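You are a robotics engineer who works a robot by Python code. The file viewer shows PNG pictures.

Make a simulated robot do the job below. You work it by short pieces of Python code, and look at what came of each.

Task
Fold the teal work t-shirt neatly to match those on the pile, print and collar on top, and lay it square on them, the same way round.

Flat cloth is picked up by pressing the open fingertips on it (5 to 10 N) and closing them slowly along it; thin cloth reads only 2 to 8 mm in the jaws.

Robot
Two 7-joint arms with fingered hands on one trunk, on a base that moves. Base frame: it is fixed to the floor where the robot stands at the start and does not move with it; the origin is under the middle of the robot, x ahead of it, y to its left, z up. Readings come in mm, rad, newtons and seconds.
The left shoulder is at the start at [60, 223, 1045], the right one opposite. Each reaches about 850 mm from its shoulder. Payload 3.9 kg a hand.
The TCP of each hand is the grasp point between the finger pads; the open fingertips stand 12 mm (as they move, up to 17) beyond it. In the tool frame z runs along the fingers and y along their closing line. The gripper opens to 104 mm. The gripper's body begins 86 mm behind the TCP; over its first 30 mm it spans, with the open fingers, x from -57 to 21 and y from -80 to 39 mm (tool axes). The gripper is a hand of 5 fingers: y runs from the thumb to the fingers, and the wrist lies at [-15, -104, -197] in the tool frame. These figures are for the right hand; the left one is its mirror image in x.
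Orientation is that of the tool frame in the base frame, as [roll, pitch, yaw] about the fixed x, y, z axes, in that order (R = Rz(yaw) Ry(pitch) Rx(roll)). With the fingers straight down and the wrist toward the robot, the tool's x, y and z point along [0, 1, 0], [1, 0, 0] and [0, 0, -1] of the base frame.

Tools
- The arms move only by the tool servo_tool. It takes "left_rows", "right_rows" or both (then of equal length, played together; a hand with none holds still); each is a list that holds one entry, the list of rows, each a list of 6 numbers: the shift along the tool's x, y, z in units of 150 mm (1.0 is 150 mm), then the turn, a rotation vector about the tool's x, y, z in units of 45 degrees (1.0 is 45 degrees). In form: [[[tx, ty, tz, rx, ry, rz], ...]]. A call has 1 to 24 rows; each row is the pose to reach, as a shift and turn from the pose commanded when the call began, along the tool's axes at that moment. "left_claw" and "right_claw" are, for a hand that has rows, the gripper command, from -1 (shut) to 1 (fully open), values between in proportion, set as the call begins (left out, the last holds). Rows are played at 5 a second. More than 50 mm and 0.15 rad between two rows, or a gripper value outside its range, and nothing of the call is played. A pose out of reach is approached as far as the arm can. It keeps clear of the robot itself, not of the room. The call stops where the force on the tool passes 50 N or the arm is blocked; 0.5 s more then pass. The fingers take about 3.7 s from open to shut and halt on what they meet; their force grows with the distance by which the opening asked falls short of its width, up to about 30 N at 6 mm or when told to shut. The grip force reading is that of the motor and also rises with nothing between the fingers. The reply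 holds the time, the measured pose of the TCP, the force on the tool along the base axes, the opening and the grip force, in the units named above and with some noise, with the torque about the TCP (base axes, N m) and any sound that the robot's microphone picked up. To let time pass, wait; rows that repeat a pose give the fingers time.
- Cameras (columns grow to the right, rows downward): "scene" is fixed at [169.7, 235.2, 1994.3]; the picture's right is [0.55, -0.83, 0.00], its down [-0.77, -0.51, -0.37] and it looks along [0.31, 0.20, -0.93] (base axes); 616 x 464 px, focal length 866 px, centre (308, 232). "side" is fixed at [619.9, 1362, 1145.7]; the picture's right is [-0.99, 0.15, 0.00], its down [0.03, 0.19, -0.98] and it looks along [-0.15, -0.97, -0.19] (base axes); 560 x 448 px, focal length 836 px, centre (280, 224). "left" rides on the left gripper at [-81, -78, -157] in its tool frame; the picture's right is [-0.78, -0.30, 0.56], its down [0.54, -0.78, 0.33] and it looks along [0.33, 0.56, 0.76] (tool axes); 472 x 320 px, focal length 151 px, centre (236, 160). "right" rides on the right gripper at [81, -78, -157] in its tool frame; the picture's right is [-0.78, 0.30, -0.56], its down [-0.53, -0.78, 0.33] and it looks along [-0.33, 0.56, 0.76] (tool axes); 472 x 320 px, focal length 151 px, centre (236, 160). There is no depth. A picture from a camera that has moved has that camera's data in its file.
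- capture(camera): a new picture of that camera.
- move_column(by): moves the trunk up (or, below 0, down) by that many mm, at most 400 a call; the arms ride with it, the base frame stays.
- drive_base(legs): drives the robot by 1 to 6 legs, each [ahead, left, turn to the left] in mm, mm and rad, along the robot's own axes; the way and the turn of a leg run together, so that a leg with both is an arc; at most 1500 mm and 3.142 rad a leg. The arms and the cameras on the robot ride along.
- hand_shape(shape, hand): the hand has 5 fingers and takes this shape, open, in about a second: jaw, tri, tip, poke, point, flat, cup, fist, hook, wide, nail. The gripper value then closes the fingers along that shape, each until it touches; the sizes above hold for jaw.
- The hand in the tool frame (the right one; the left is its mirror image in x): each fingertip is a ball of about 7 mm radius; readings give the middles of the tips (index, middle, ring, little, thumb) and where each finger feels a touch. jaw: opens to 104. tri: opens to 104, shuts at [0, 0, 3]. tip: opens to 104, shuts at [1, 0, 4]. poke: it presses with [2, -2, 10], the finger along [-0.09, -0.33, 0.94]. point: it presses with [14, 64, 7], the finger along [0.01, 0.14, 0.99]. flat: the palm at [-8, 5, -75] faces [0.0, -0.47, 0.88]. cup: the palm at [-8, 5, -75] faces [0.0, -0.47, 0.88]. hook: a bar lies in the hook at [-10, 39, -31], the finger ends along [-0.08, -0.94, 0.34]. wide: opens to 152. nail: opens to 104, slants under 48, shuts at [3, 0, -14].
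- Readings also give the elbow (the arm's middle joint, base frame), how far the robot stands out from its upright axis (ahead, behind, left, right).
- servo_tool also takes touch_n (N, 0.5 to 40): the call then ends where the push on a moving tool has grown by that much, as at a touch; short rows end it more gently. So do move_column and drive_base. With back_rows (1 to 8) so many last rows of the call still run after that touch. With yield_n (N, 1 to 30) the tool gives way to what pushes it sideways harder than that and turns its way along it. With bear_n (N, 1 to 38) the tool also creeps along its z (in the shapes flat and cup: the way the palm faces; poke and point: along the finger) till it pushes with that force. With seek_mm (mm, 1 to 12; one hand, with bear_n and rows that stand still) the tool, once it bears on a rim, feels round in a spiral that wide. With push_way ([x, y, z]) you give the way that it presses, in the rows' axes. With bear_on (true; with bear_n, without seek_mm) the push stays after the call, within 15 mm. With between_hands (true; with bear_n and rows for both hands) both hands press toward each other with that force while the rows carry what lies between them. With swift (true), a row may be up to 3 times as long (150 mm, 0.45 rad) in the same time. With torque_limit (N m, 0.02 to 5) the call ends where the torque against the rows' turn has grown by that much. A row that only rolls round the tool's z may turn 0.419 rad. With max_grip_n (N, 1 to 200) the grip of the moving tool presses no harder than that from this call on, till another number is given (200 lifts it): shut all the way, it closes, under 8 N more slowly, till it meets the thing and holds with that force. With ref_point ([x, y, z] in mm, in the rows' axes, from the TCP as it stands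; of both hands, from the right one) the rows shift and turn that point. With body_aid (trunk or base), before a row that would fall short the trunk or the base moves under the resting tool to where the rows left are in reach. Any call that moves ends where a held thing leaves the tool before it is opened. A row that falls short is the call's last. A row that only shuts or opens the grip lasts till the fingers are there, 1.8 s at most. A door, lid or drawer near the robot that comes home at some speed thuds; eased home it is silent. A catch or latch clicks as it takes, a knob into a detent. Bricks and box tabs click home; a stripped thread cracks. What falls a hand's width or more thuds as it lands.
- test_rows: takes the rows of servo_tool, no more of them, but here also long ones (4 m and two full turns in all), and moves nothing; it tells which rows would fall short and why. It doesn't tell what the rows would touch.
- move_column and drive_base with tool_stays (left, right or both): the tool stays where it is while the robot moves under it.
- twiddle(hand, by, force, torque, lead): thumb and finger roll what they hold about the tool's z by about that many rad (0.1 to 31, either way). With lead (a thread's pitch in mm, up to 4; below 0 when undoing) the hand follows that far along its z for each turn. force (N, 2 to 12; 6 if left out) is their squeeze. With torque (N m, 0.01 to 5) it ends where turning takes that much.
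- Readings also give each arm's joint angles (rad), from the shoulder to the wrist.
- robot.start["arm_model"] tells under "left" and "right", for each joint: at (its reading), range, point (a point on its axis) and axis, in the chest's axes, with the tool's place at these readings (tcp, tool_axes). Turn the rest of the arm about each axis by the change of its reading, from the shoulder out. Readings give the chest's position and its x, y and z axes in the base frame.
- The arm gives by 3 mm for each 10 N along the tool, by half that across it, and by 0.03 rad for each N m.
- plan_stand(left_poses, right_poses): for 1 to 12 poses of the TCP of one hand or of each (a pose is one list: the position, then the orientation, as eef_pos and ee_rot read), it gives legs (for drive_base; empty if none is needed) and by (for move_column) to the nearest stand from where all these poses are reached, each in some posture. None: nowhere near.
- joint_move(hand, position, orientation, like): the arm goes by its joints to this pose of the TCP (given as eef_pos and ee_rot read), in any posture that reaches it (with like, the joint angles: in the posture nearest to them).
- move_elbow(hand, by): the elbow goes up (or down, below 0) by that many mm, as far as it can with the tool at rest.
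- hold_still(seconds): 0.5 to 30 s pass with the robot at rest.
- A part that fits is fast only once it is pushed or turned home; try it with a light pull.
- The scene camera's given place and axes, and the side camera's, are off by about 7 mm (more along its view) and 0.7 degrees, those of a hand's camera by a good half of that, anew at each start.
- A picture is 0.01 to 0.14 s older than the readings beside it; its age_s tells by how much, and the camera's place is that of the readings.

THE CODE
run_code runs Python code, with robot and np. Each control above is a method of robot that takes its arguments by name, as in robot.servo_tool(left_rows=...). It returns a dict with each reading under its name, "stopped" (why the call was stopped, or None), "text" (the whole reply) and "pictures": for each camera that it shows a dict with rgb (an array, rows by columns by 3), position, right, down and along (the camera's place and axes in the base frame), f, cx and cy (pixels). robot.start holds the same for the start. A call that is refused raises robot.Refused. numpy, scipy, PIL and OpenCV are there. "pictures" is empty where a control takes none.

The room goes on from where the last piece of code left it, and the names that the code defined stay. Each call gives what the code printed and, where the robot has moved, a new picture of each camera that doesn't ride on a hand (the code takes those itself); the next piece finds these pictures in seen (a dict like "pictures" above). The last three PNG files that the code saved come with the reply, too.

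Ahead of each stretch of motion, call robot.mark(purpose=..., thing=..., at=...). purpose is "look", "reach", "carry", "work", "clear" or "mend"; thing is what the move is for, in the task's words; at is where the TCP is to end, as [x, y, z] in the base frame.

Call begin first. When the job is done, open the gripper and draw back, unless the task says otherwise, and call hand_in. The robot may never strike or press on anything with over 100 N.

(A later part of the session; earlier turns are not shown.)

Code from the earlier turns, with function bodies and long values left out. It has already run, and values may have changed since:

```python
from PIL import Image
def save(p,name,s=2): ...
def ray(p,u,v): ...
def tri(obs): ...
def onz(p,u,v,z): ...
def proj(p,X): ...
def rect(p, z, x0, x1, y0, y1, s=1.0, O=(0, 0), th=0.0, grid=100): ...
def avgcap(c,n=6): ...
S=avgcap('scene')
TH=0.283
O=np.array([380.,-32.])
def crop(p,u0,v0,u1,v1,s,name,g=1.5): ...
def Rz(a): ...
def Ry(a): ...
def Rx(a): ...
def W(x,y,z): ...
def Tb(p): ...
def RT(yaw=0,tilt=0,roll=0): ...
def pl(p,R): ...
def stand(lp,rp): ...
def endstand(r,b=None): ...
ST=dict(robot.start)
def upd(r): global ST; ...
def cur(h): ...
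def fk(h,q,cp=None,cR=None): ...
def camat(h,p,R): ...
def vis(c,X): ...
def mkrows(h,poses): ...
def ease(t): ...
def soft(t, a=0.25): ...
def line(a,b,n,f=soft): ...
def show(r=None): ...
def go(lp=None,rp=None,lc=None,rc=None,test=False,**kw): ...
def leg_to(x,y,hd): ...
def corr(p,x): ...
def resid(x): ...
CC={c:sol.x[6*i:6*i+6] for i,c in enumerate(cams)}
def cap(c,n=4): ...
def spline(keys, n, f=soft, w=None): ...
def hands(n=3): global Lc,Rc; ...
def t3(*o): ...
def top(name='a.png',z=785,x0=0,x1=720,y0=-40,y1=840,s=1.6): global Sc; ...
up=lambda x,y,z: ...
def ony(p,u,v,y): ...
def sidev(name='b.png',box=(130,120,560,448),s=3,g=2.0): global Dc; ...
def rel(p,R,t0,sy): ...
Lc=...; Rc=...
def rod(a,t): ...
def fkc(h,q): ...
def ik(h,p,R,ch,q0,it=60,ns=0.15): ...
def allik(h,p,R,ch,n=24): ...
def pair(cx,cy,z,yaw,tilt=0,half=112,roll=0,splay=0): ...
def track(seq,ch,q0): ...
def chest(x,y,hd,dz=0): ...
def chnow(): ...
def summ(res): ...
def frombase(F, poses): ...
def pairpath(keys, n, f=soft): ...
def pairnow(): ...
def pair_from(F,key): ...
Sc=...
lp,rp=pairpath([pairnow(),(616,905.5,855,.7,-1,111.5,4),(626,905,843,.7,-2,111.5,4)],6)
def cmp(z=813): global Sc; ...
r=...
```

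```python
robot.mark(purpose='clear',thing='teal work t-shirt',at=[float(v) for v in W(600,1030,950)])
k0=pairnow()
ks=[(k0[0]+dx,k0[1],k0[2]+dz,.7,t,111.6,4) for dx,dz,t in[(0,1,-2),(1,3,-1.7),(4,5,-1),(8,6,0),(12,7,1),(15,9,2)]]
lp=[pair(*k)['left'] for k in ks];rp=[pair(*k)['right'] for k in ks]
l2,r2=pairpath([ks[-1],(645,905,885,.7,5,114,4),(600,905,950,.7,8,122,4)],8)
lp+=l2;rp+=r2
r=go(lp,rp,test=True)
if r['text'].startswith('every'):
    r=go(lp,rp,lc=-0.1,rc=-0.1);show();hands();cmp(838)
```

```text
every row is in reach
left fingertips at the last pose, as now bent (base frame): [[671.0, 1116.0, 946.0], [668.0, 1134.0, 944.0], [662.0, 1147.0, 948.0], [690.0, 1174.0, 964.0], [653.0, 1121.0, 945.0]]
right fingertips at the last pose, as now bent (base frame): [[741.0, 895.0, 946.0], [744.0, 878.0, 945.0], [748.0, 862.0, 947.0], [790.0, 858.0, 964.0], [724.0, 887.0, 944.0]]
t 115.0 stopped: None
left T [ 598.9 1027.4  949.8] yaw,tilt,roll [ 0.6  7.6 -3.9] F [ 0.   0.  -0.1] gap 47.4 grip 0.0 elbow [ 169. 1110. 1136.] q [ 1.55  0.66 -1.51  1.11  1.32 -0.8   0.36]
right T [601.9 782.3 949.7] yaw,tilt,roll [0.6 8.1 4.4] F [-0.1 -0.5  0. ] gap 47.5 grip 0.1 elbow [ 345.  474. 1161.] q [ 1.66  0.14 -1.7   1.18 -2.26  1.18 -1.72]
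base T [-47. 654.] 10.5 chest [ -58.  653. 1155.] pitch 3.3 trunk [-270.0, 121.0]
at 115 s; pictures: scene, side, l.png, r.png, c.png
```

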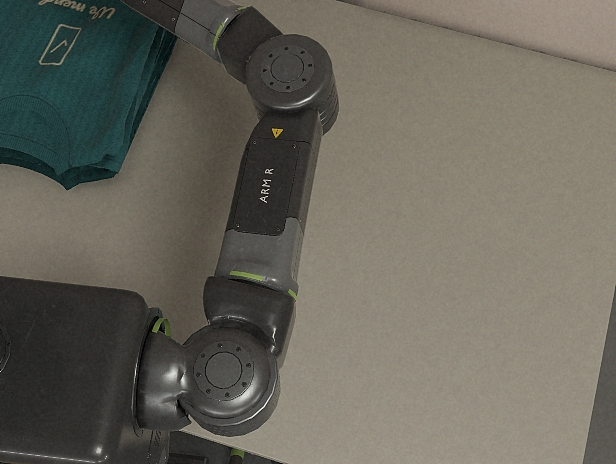

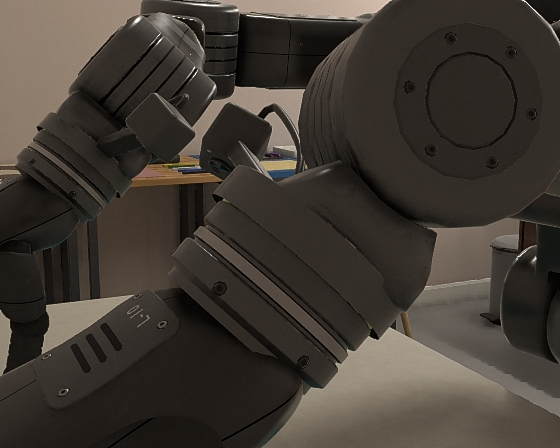

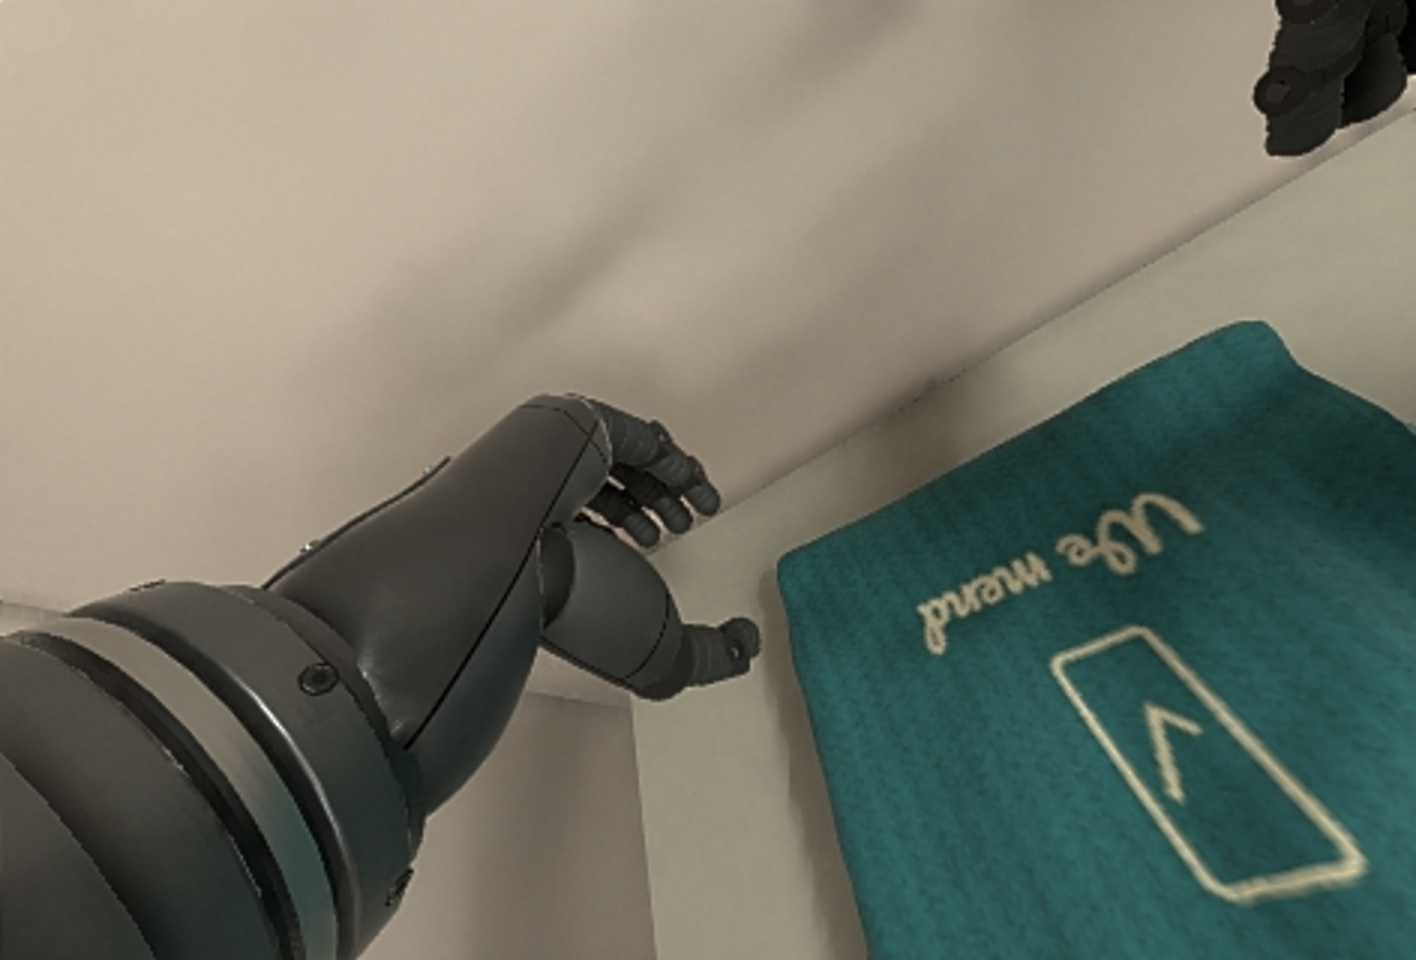

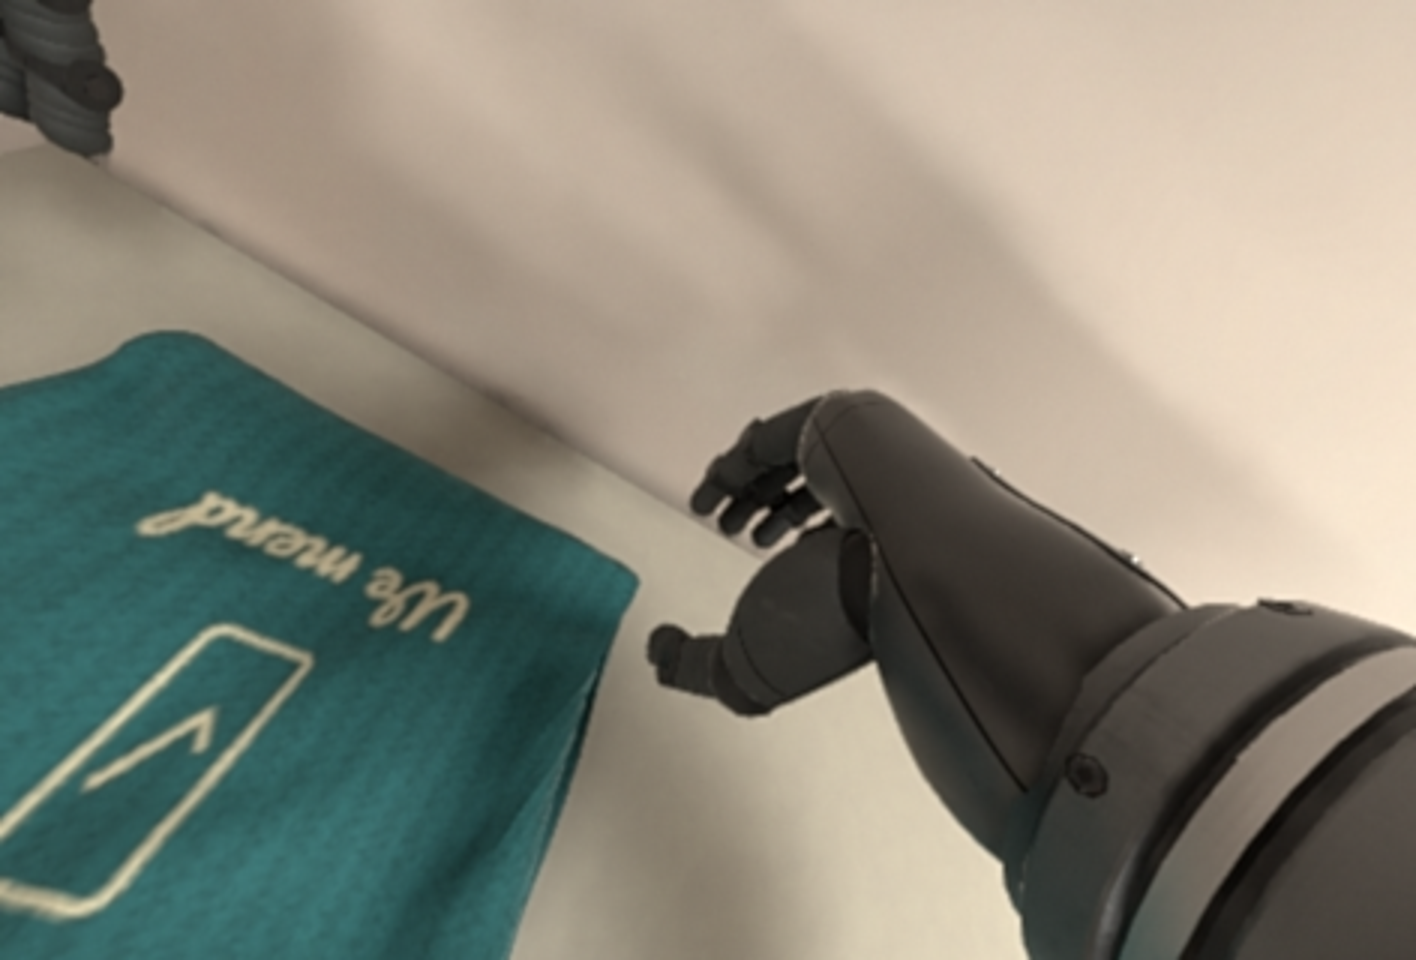

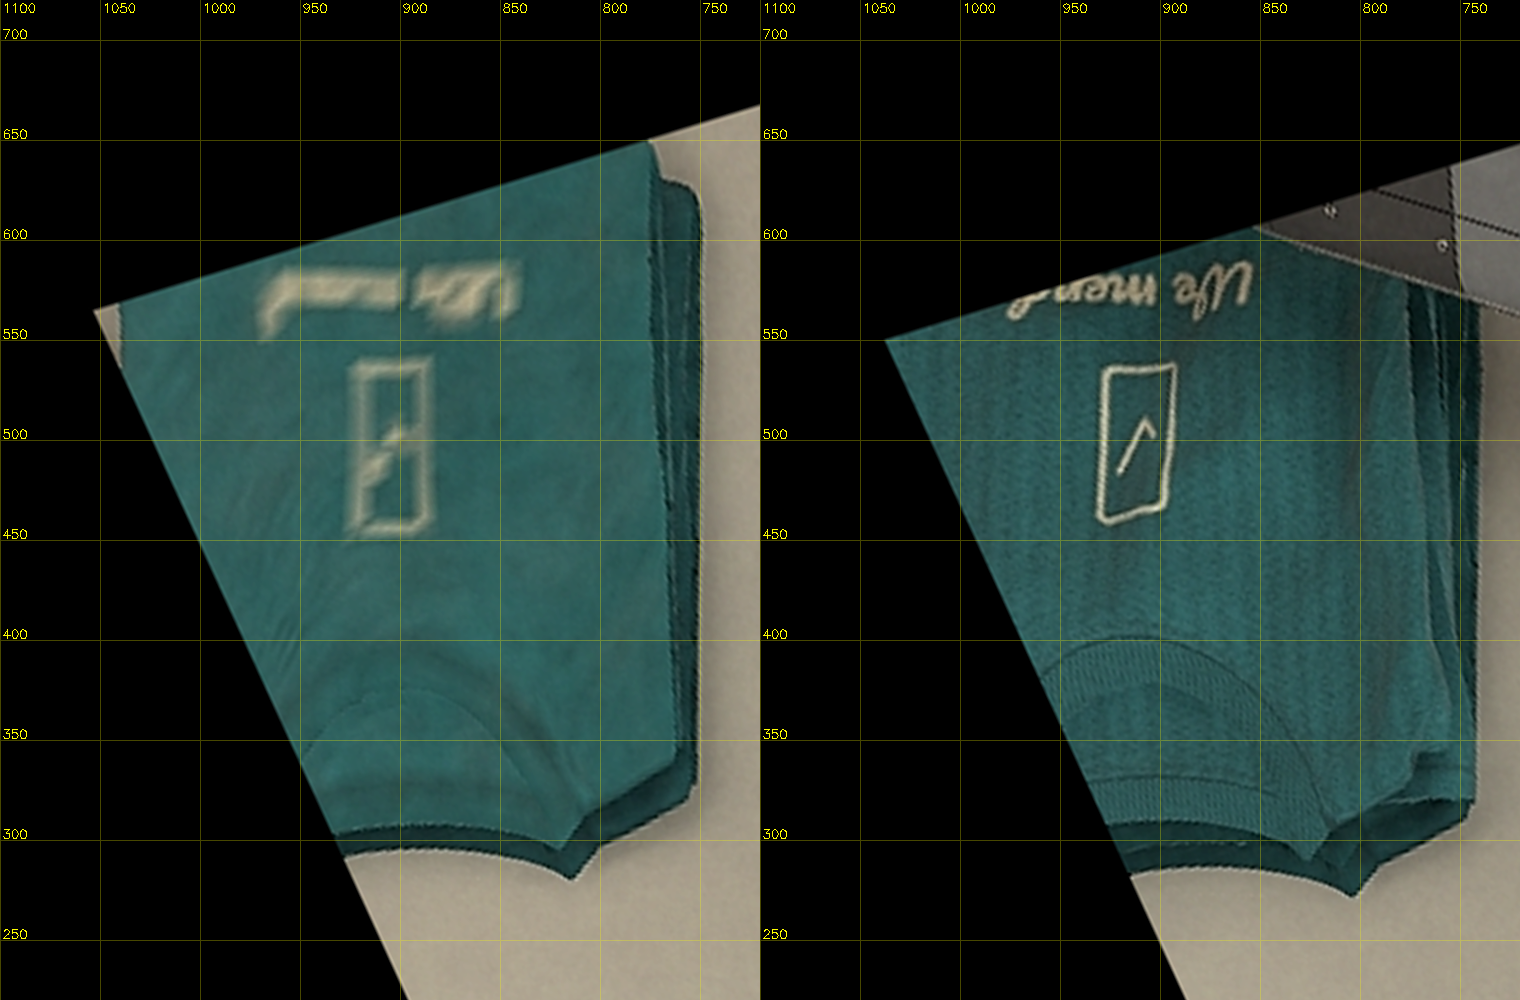

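```python
print('far left',t3((Lc,782/3,555/3),(Rc,178/3,331/3)),'far right',t3((Lc,1256/3,321/3),(Rc,638/3,578/3)))
print('phone',t3((Lc,1055/3,660/3),(Rc,218/3,626/3)),t3((Lc,1143/3,628/3),(Rc,312/3,657/3)),t3((Lc,1362/3,868/3),(Rc,92/3,912/3)))
print('d',t3((Lc,935/3,650/3),(Rc,143/3,530/3)),'W',t3((Lc,1198/3,530/3),(Rc,440/3,638/3)))
Image.fromarray(np.hstack([rect(Lc,840,380,720,720,1100,s=2,O=O,th=TH,grid=50),rect(Rc,840,380,720,720,1100,s=2,O=O,th=TH,grid=50)])).save('c.png')
crop(Sc,0,0,200,210,6,'a.png',2.0)
```

```text
far left (array([ 639., 1023.,  853.]), [2.1, 2.1]) far right (array([632., 778., 857.]), [0.7, 0.7])
phone (array([540., 928., 832.]), [0.3, 0.3]) (array([540., 892., 835.]), [0.8, 0.8]) (array([461., 893., 841.]), [0.4, 0.4])
d (array([561., 972., 837.]), [0.8, 0.8]) W (array([565., 853., 844.]), [0.3, 0.3])
at 115 s; pictures: c.png, a.png
```

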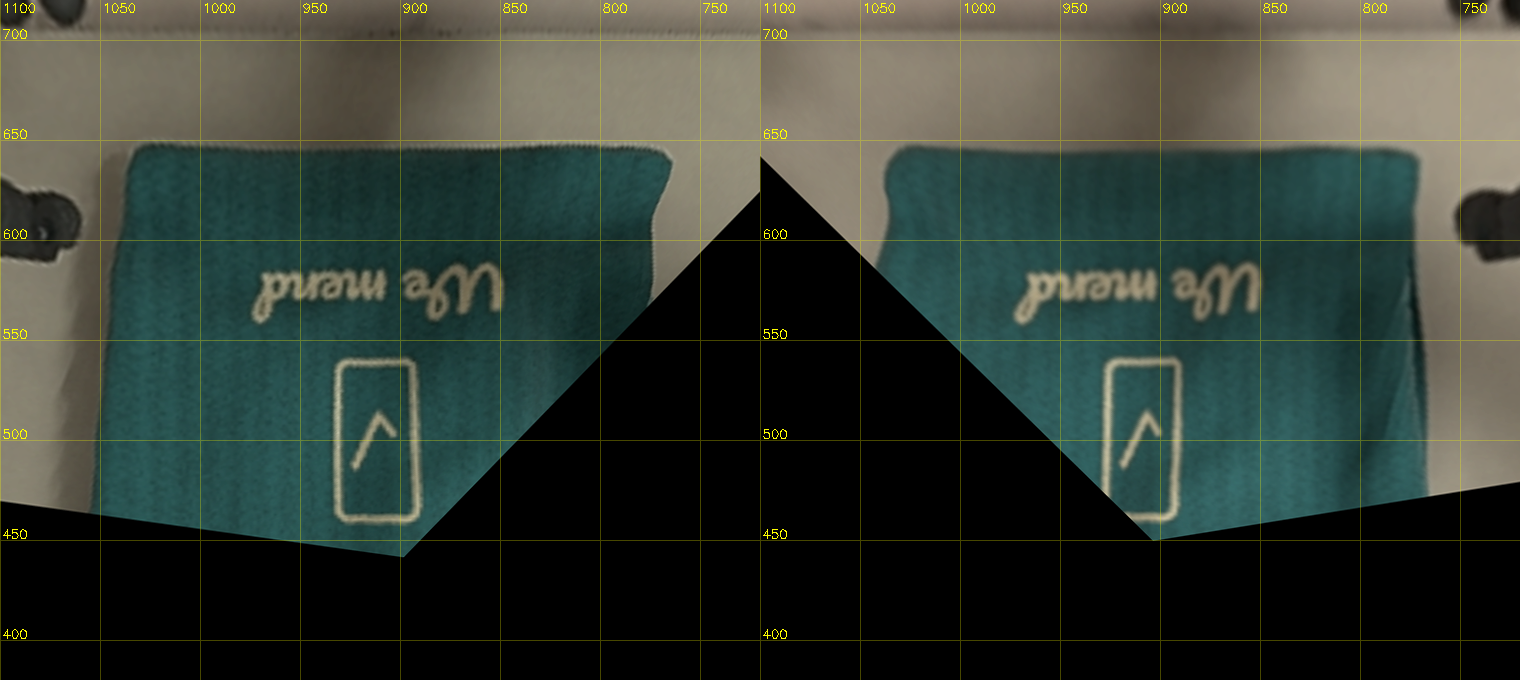

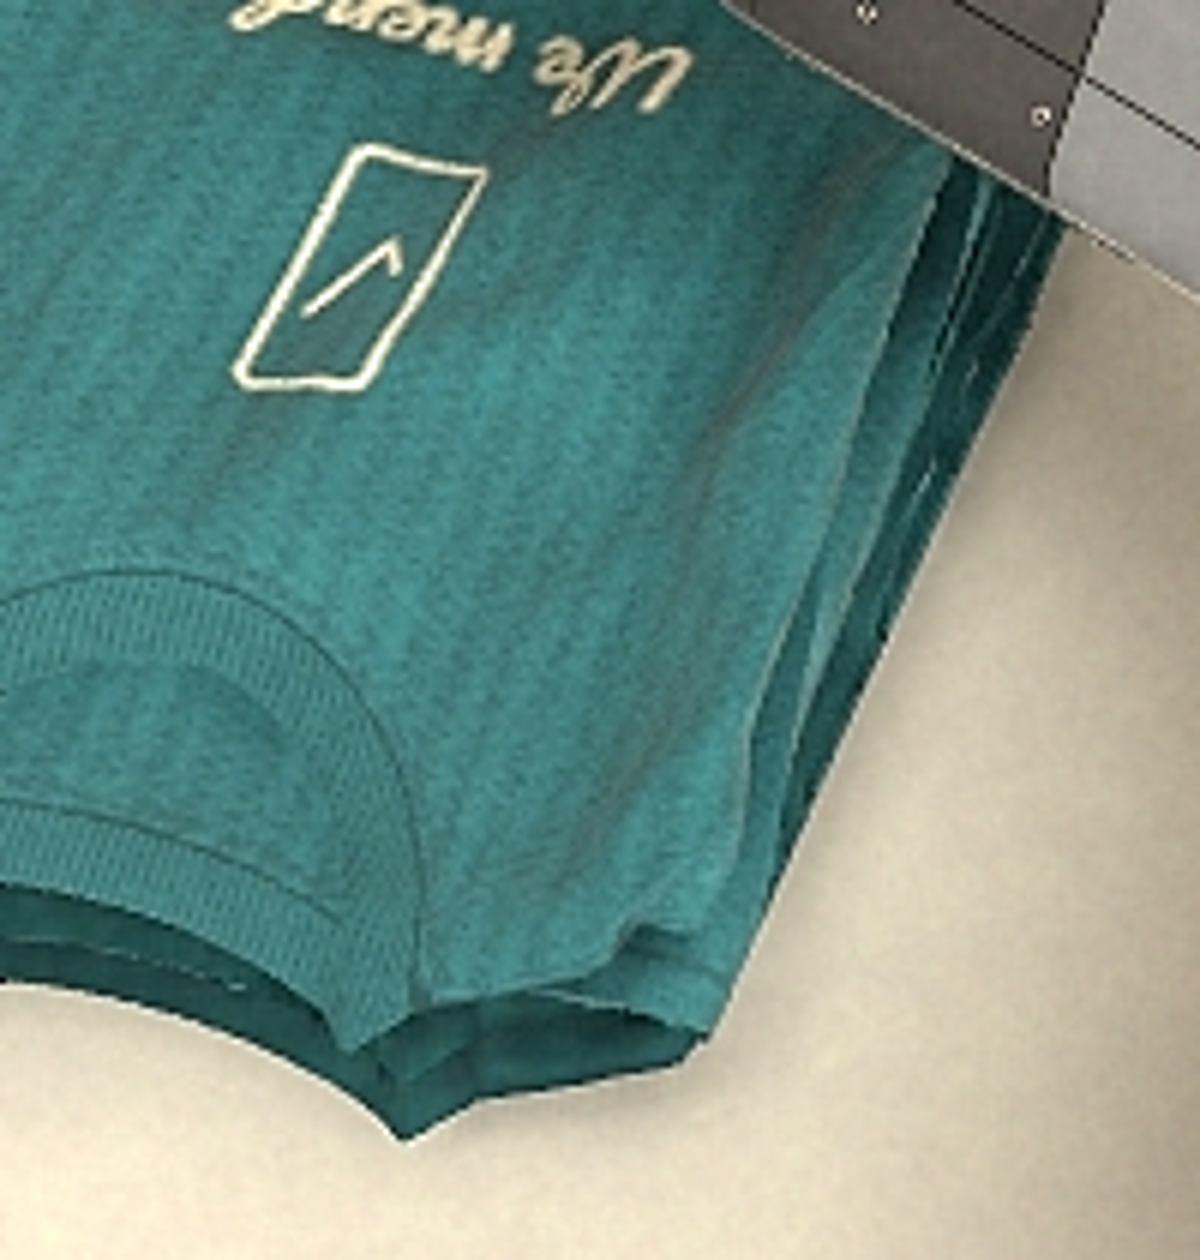

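```python
from scipy.ndimage import gaussian_filter,uniform_filter
La=cap('left',12);Ra=cap('right',12)
def hmap(La,Ra,x0,x1,y0,y1,zs,win=25):
    sc=[]
    for z in zs:
        a=rect(La,z,x0,x1,y0,y1,s=1,O=O,th=TH,grid=0).astype(float)[...,1];b=rect(Ra,z,x0,x1,y0,y1,s=1,O=O,th=TH,grid=0).astype(float)[...,1]
        ok=uniform_filter(((a>0)&(b>0))*1.,win)>.98
        a=gaussian_filter(a,1.3)-gaussian_filter(a,5);b=gaussian_filter(b,1.3)-gaussian_filter(b,5)
        c=uniform_filter(a*b,win)/np.sqrt(np.abs(uniform_filter(a*a,win)*uniform_filter(b*b,win))+1e-6)
        sc.append(np.where(ok,c,-1))
    sc=np.array(sc);return zs[sc.argmax(0)],sc.max(0)
zs=np.arange(812,876,1.5);Hm,Cm=hmap(La,Ra,450,660,760,1050,zs)
print('     ',*['%5d'%y for y in range(1020,779,-20)])
for x in range(630,469,-15):
    print(x,' ',*[('%5d'%Hm[660-x,1050-y] if Cm[660-x,1050-y]>.55 else '    .') for y in range(1020,779,-20)])
```

```text
1020  1000   980   960   940   920   900   880   860   840   820   800   780
630     842   845   870   869   867   842   842   867   842   843   845   857   852
615       .   842   872   870   842   869   869   869   870   870   873   840   837
600     836   836   837   837   834   828   828   836   837   837   837   837   836
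585       .   834   833   833   831   828   827   834   840   842   839   839     .
570       .     .   834   833   830   828   827   836   842   843   837     .     .
555       .     .   837   836   833   827   828   834   842   843   837     .     .
540       .     .     .   839   828   827   833   834   843   843     .     .     .
525       .     .     .     .   828   827   834   836   843   812     .     .     .
510       .     .     .     .   828   828   834   837   842     .     .     .     .
495       .     .     .     .     .   830   837   839     .     .     .     .     .
480       .     .     .     .     .   827   842   837     .     .     .     .     .
at 115 s; pictures: none, as the robot has not moved
```

```python
robot.mark(purpose='clear',thing='teal work t-shirt',at=[float(v) for v in W(215,1075,975)])
lp,rp=pairpath([pairnow(),(420,903,975,.7,8,150,4),(215,900,975,.7,8,175,4)],13,f=lambda t:soft(t,.25))
r=go(lp,rp,test=True)
if r['text'].startswith('every'):
    r=go(lp,rp,lc=1,rc=1);show();Lb=cap('left',10);Rb=cap('right',10)
    crop(Lb,200,0,472,230,5,'l.png',1.8);crop(Rb,0,0,272,230,5,'r.png',1.8)
    Image.fromarray(np.hstack([rect(Lb,835,250,720,720,1100,s=2,O=O,th=TH,grid=50),rect(Rb,835,250,720,720,1100,s=2,O=O,th=TH,grid=50)])).save('c.png')
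```

```text
every row is in reach
left fingertips at the last pose, as now bent (base frame): [[316.0, 1061.0, 973.0], [311.0, 1078.0, 972.0], [306.0, 1093.0, 975.0], [302.0, 1108.0, 987.0], [254.0, 1049.0, 965.0]]
right fingertips at the last pose, as now bent (base frame): [[414.0, 740.0, 975.0], [418.0, 723.0, 974.0], [424.0, 707.0, 977.0], [429.0, 692.0, 989.0], [356.0, 715.0, 967.0]]
t 118.9 stopped: None
left T [ 212.9 1074.3  972.3] yaw,tilt,roll [ 0.7  8.2 -4.4] F [-0.1  0.  -0.2] gap 96.6 grip 0.0 elbow [-213. 1169. 1158.] q [ 1.58  1.93 -1.54  2.4   1.35 -0.79  0.42]
right T [217.1 725.2 974.5] yaw,tilt,roll [0.7 8.1 3.9] F [-0.2 -0.3  0.1] gap 98.2 grip 0.0 elbow [ 321.  524. 1247.] q [ 1.93 -0.03 -1.71  2.41 -1.94  1.89 -0.55]
base T [-47. 654.] 10.5 chest [ -62.  654. 1155.] pitch 3.1 trunk [-270.0, 121.0]
at 121 s; pictures: scene, side, l.png, r.png, c.png
```

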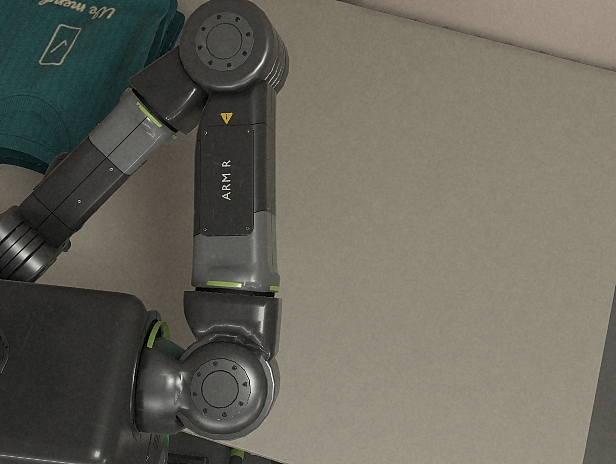

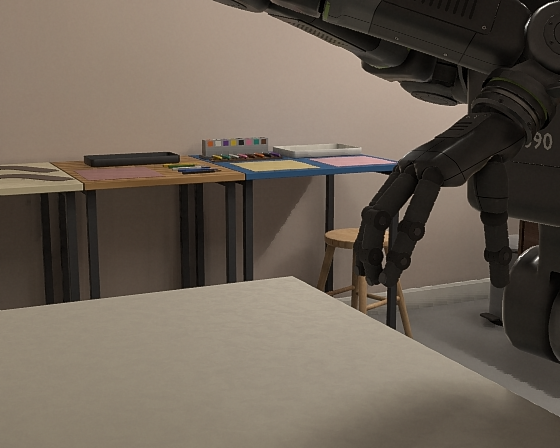

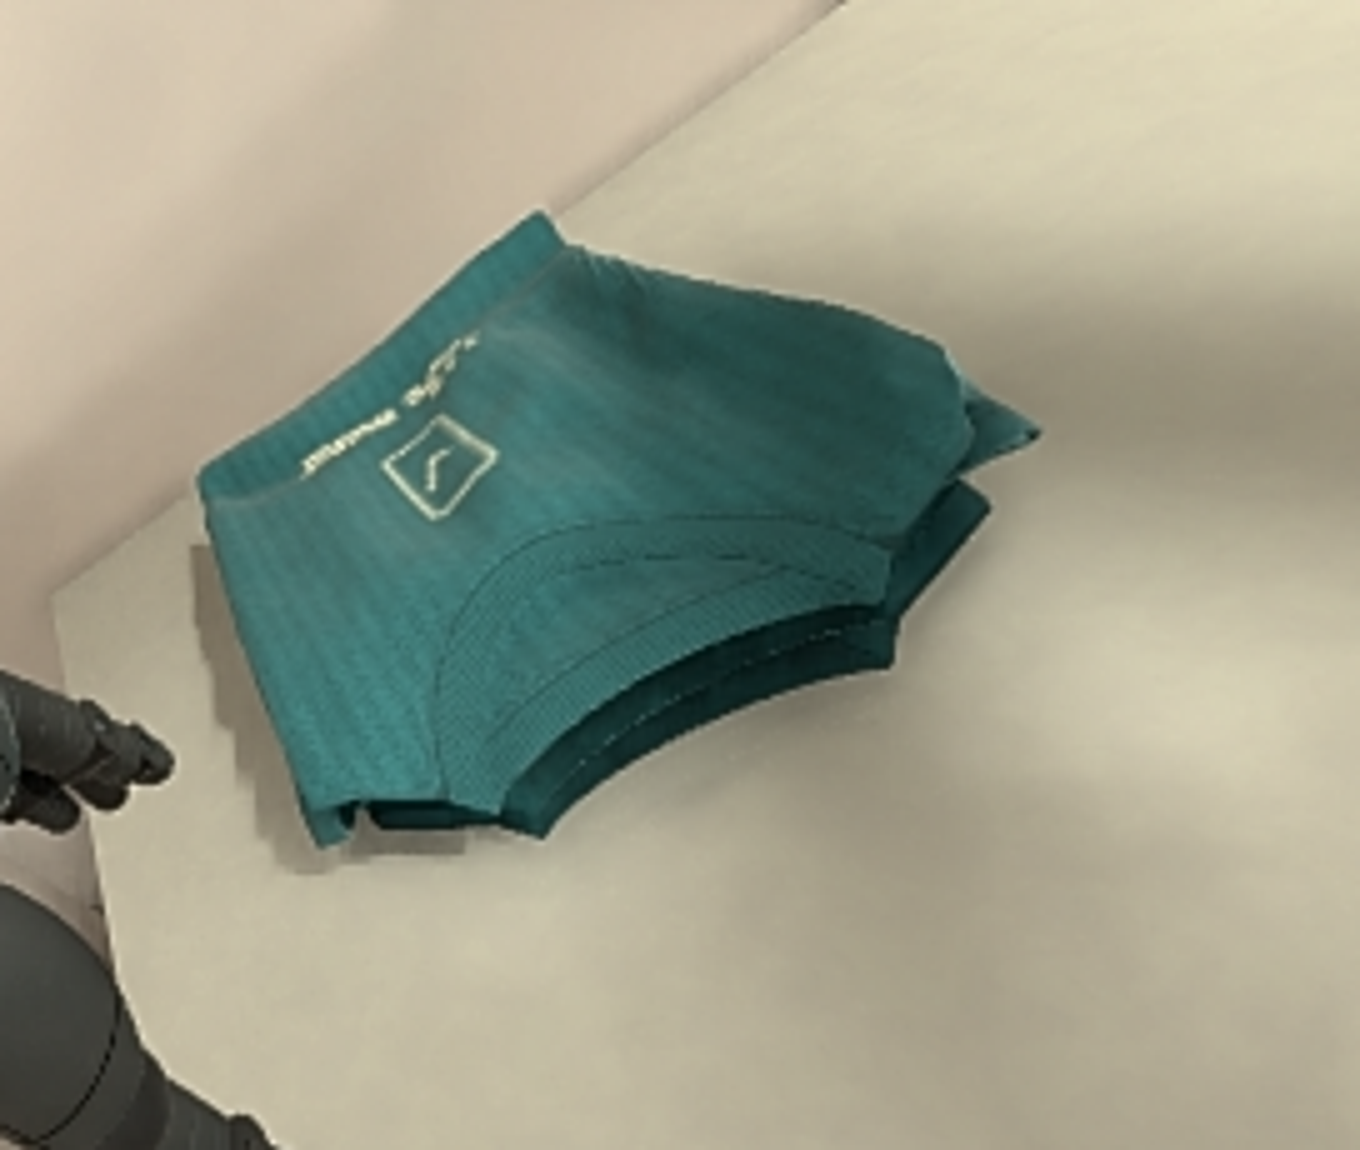

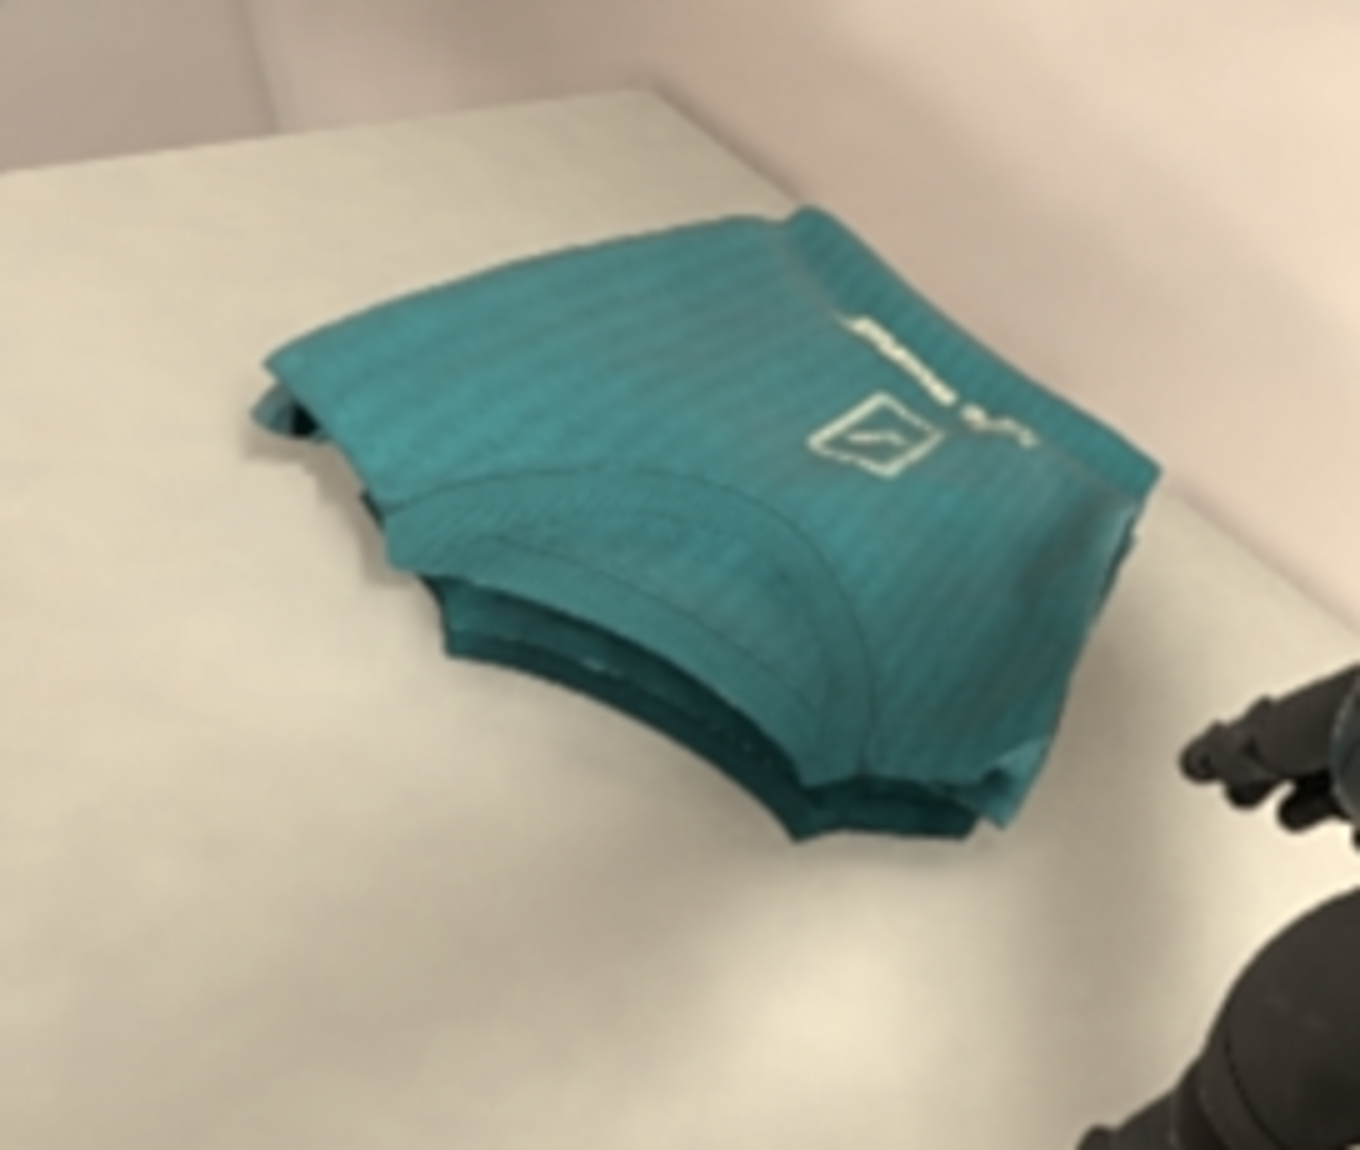

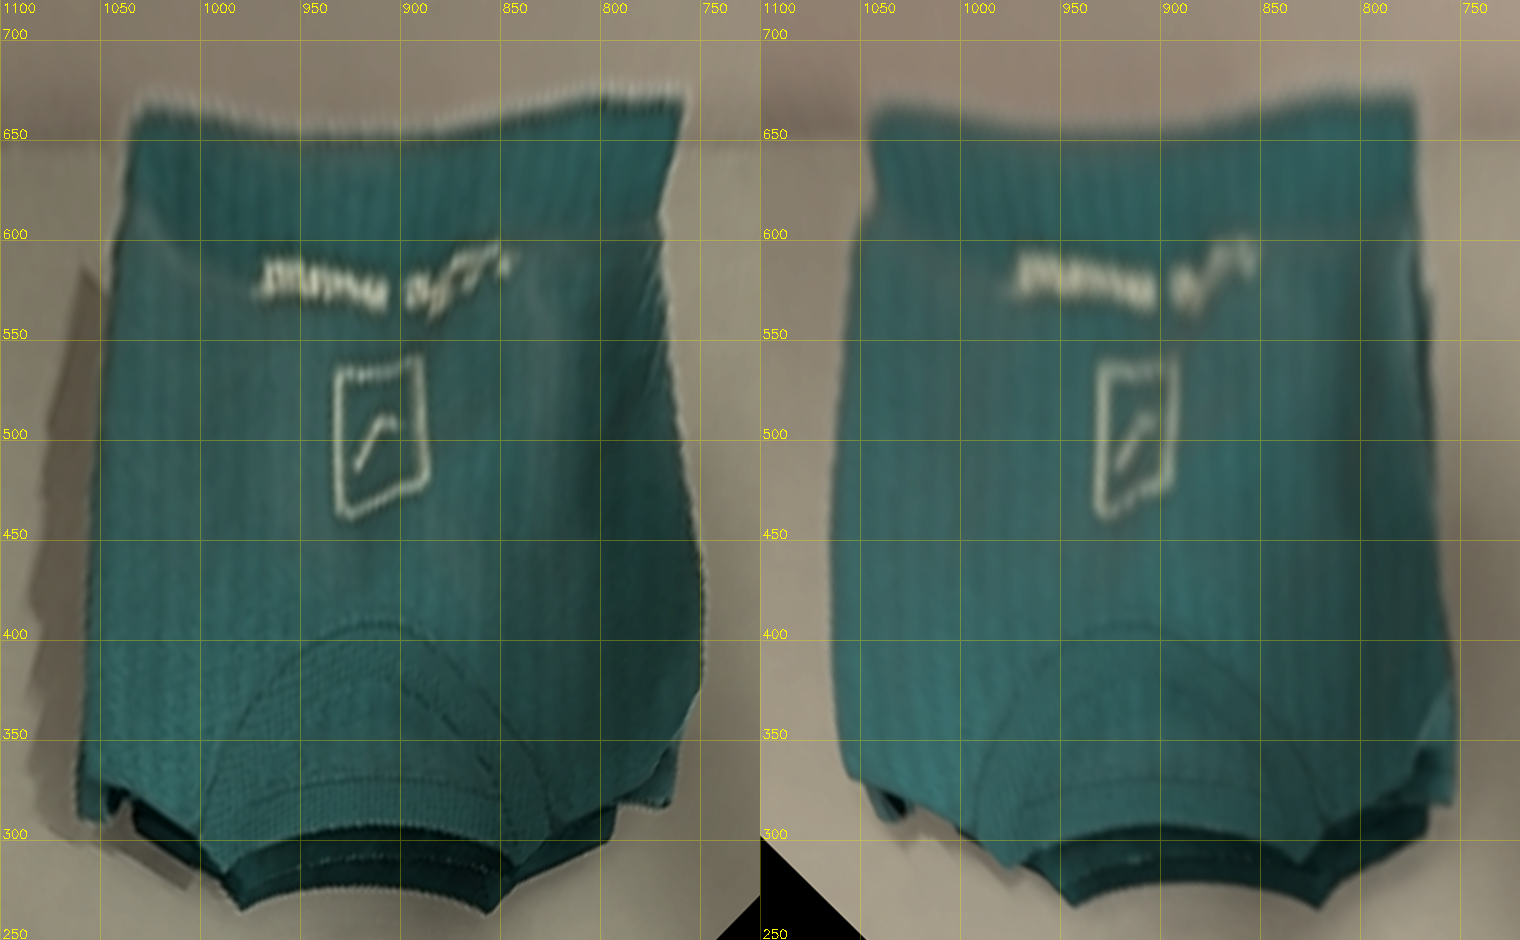

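```python
def LR(a,b): return t3((Lb,200+a[0]/5,a[1]/5),(Rb,b[0]/5,b[1]/5))
for n,a,b in [('collar tip L',(498,812),(393,565)),('collar tip R',(885,603),(806,790)),('shoulder L',(310,808),(263,365)),('hem corner L',(322,848),(250,415)),('hem corner R',(1042,433),(1003,828)),('far L',(200,472),(808,206)),('far R',(541,210),(1162,468)),('pile tip L',(541,840),(447,657)),('pile tip R',(893,667),(797,842)),('pile shoulder R',(991,510),(968,840)),('neck front',(598,520),(730,488))]:
    print(n,LR(a,b))
zs=np.arange(812,880,1.5);Hm,Cm=hmap(Lb,Rb,300,600,740,1080,zs,win=31)
print('     ',*['%5d'%y for y in range(1040,769,-20)])
for x in range(570,329,-30):
    print(x,' ',*[('%5d'%Hm[600-x,1080-y] if Cm[600-x,1080-y]>.55 else '    .') for y in range(1040,769,-20)])
```

```text
collar tip L (array([295., 986., 820.]), [0.7, 0.7])
collar tip R (array([296., 831., 820.]), [0.2, 0.2])
shoulder L (array([ 334., 1057.,  834.]), [1.5, 1.5])
hem corner L (array([ 329., 1065.,  807.]), [0.6, 0.6])
hem corner R (array([328., 753., 820.]), [0.3, 0.3])
far L (array([ 620., 1027.,  856.]), [1.1, 1.1])
far R (array([629., 775., 856.]), [1.0, 1.0])
pile tip L (array([296., 975., 775.]), [0.0, 0.0])
pile tip R (array([293., 826., 779.]), [1.0, 1.0])
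pile shoulder R (array([332., 761., 788.]), [1.8, 1.8])
neck front (array([342., 904., 894.]), [2.6, 2.6])
       1040  1020  1000   980   960   940   920   900   880   860   840   820   800   780
570     848   828   828   839   837   834   830   830   872   845   845   878   852   831
540     848   828   846   845   843   845   831   837   837   845   828   837     .   833
510     848   828   846   846   863   833   833   839   840   845   825   839     .   836
480     848   846   846   846     .   834   834     .   843   843   837   836     .   839
450     848   849   846   846   828   837   836   843   845   836   834   834   837   846
420     843   849   848   846   846   843   843   842     .   834   834   834   836   849
390     843   846   846   876   842   840   842   839   833   831   833   833   836   852
360       .   840   875   834     .   825   824   824   824     .   830   831   816   846
330       .   834     .     .   822   824   825   818   824   822     .   830   825   837
at 121 s; pictures: none, as the robot has not moved
```

```python
print(ST['left_fingertips'],ST['right_fingertips'])
robot.mark(purpose='reach',thing='teal work t-shirt, overhanging corners',at=[float(v) for v in W(402,1086,814)])
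RLs,RRs=RT(3.3,0,0),RT(-3.3,0,0)
lp=spline([cur('left'),(W(370,1090,905),RLs),(W(402,1090,850),RLs),(W(402,1086,813),RLs)],11)
rp=spline([cur('right'),(W(370,724,905),RRs),(W(402,725,860),RRs),(W(402,730,825),RRs)],11)
lq=[(W(402,1066,818),RLs),(W(402,1047,828),RLs)];rq=[(W(402,745,827),RRs),(W(402,758,828),RRs)]
r=go(lp+lq,rp+rq,test=True)
if r['text'].startswith('every'):
    r=go(lp,rp);show();hands();print(ST['left_fingertips'],ST['right_fingertips'])
```

```text
[[-6.7, 56.8, 2.4], [10.8, 58.2, 3.5], [28.4, 59.5, 0.4], [43.9, 56.6, -18.6], [0.0, -59.1, 0.9]] [[5.7, 57.2, 2.9], [-11.0, 59.2, 4.8], [-27.5, 60.3, -0.5], [-42.2, 53.8, -17.1], [0.0, -59.8, 2.0]]
every row is in reach
left fingertips at the last pose, as now bent (base frame): [[529.0, 1100.0, 825.0], [525.0, 1116.0, 824.0], [521.0, 1133.0, 829.0], [513.0, 1146.0, 848.0], [418.0, 1066.0, 827.0]]
right fingertips at the last pose, as now bent (base frame): [[608.0, 827.0, 825.0], [614.0, 811.0, 824.0], [619.0, 794.0, 828.0], [616.0, 779.0, 845.0], [496.0, 795.0, 826.0]]
t 125.1 stopped: None
left T [ 402.  1086.2  813.8] yaw,tilt,roll [3.4 0.  0. ] F [0.1 0.2 0. ] gap 96.6 grip 0.0 elbow [  27. 1191. 1111.] q [ 1.35  1.16 -1.66  1.72  0.96 -0.71  0.73]
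right T [401.6 729.6 824.9] yaw,tilt,roll [-3.4 -0.2  0.1] F [-0.1 -0.3 -0.1] gap 98.2 grip 0.1 elbow [ 346.  453. 1160.] q [ 1.67  0.2  -2.05  1.84 -2.27  1.38 -1.04]
base T [-47. 654.] 10.5 chest [ -60.  654. 1155.] pitch 3.2 trunk [-270.0, 121.0]
[[-6.7, 56.8, 2.4], [10.8, 58.2, 3.5], [28.4, 59.5, 0.4], [43.9, 56.6, -18.6], [0.0, -59.1, 0.9]] [[5.7, 57.2, 2.9], [-11.0, 59.2, 4.8], [-27.5, 60.3, -0.5], [-42.2, 53.8, -17.1], [0.0, -59.8, 2.0]]
at 126 s; pictures: scene, side, l.png, r.png
```

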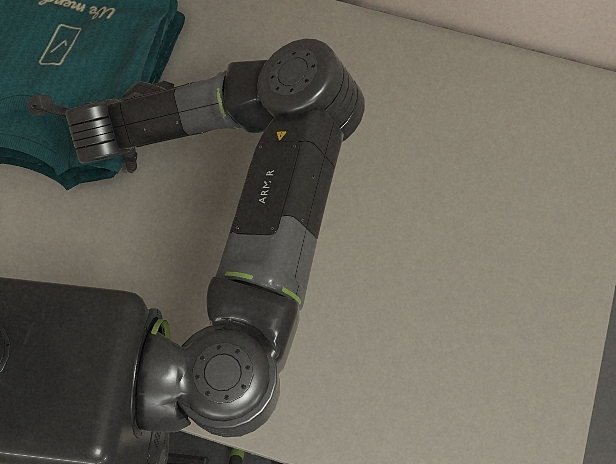

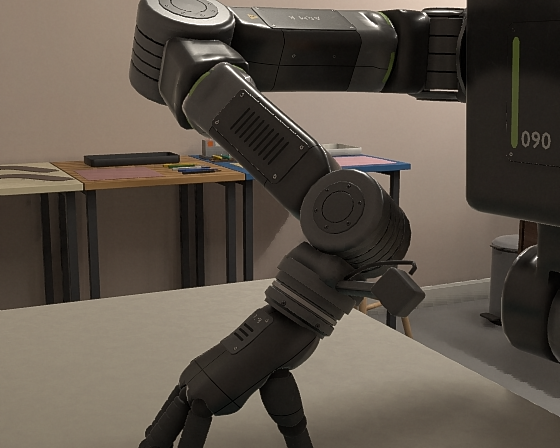

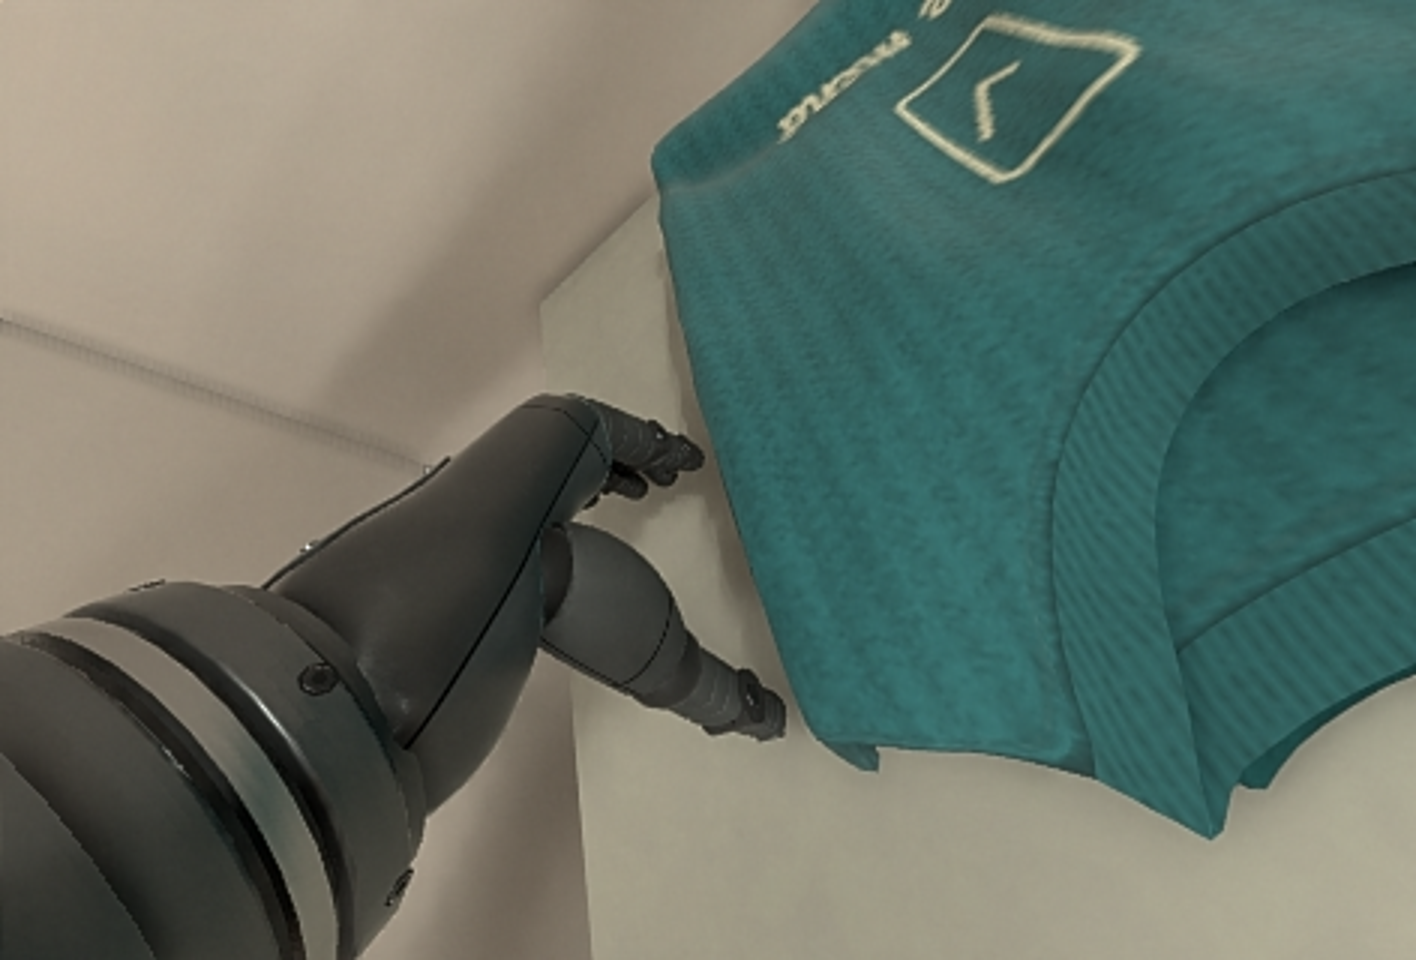

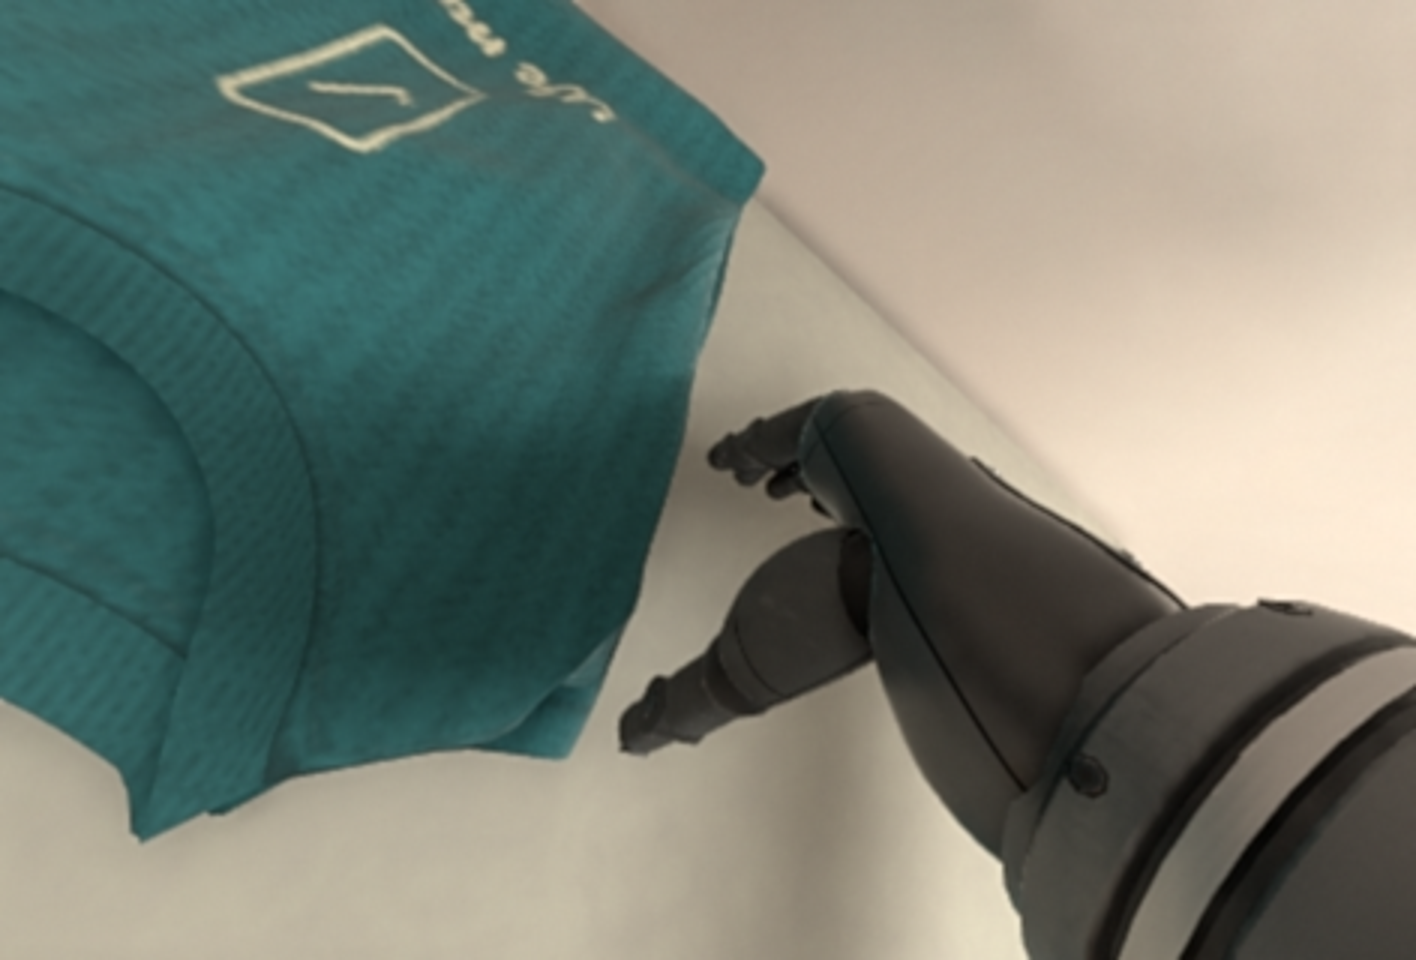

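```python
robot.mark(purpose='work',thing='teal work t-shirt, square the edges',at=[float(v) for v in W(402,1047,827)])
lp=spline([cur('left'),(W(402,1067,816),RLs),(W(402,1056,823),RLs),(W(402,1046,827),RLs)],9)
rp=spline([cur('right'),(W(402,742,825),RRs),(W(402,750,826),RRs),(W(402,757,827),RRs)],9)
r=go(lp,rp,touch_n=6);show();hands()
```

```text
t 128.6 stopped: None
left T [ 402.1 1046.8  827. ] yaw,tilt,roll [3.2 0.  0.1] F [-0.1  2.8  0.8] gap 95.7 grip 0.1 elbow [  37. 1188. 1109.] q [ 1.35  1.12 -1.63  1.82  0.88 -0.81  0.85]
right T [402.6 757.3 826.8] yaw,tilt,roll [-2.7  0.1  0.1] F [-0.1 -2.9  1.4] gap 97.8 grip 0.1 elbow [ 345.  477. 1157.] q [ 1.66  0.12 -2.03  1.76 -2.25  1.38 -1.06]
base T [-47. 654.] 10.5 chest [ -60.  654. 1155.] pitch 3.2 trunk [-270.0, 121.0]
at 129 s; pictures: scene, side, l.png, r.png
```

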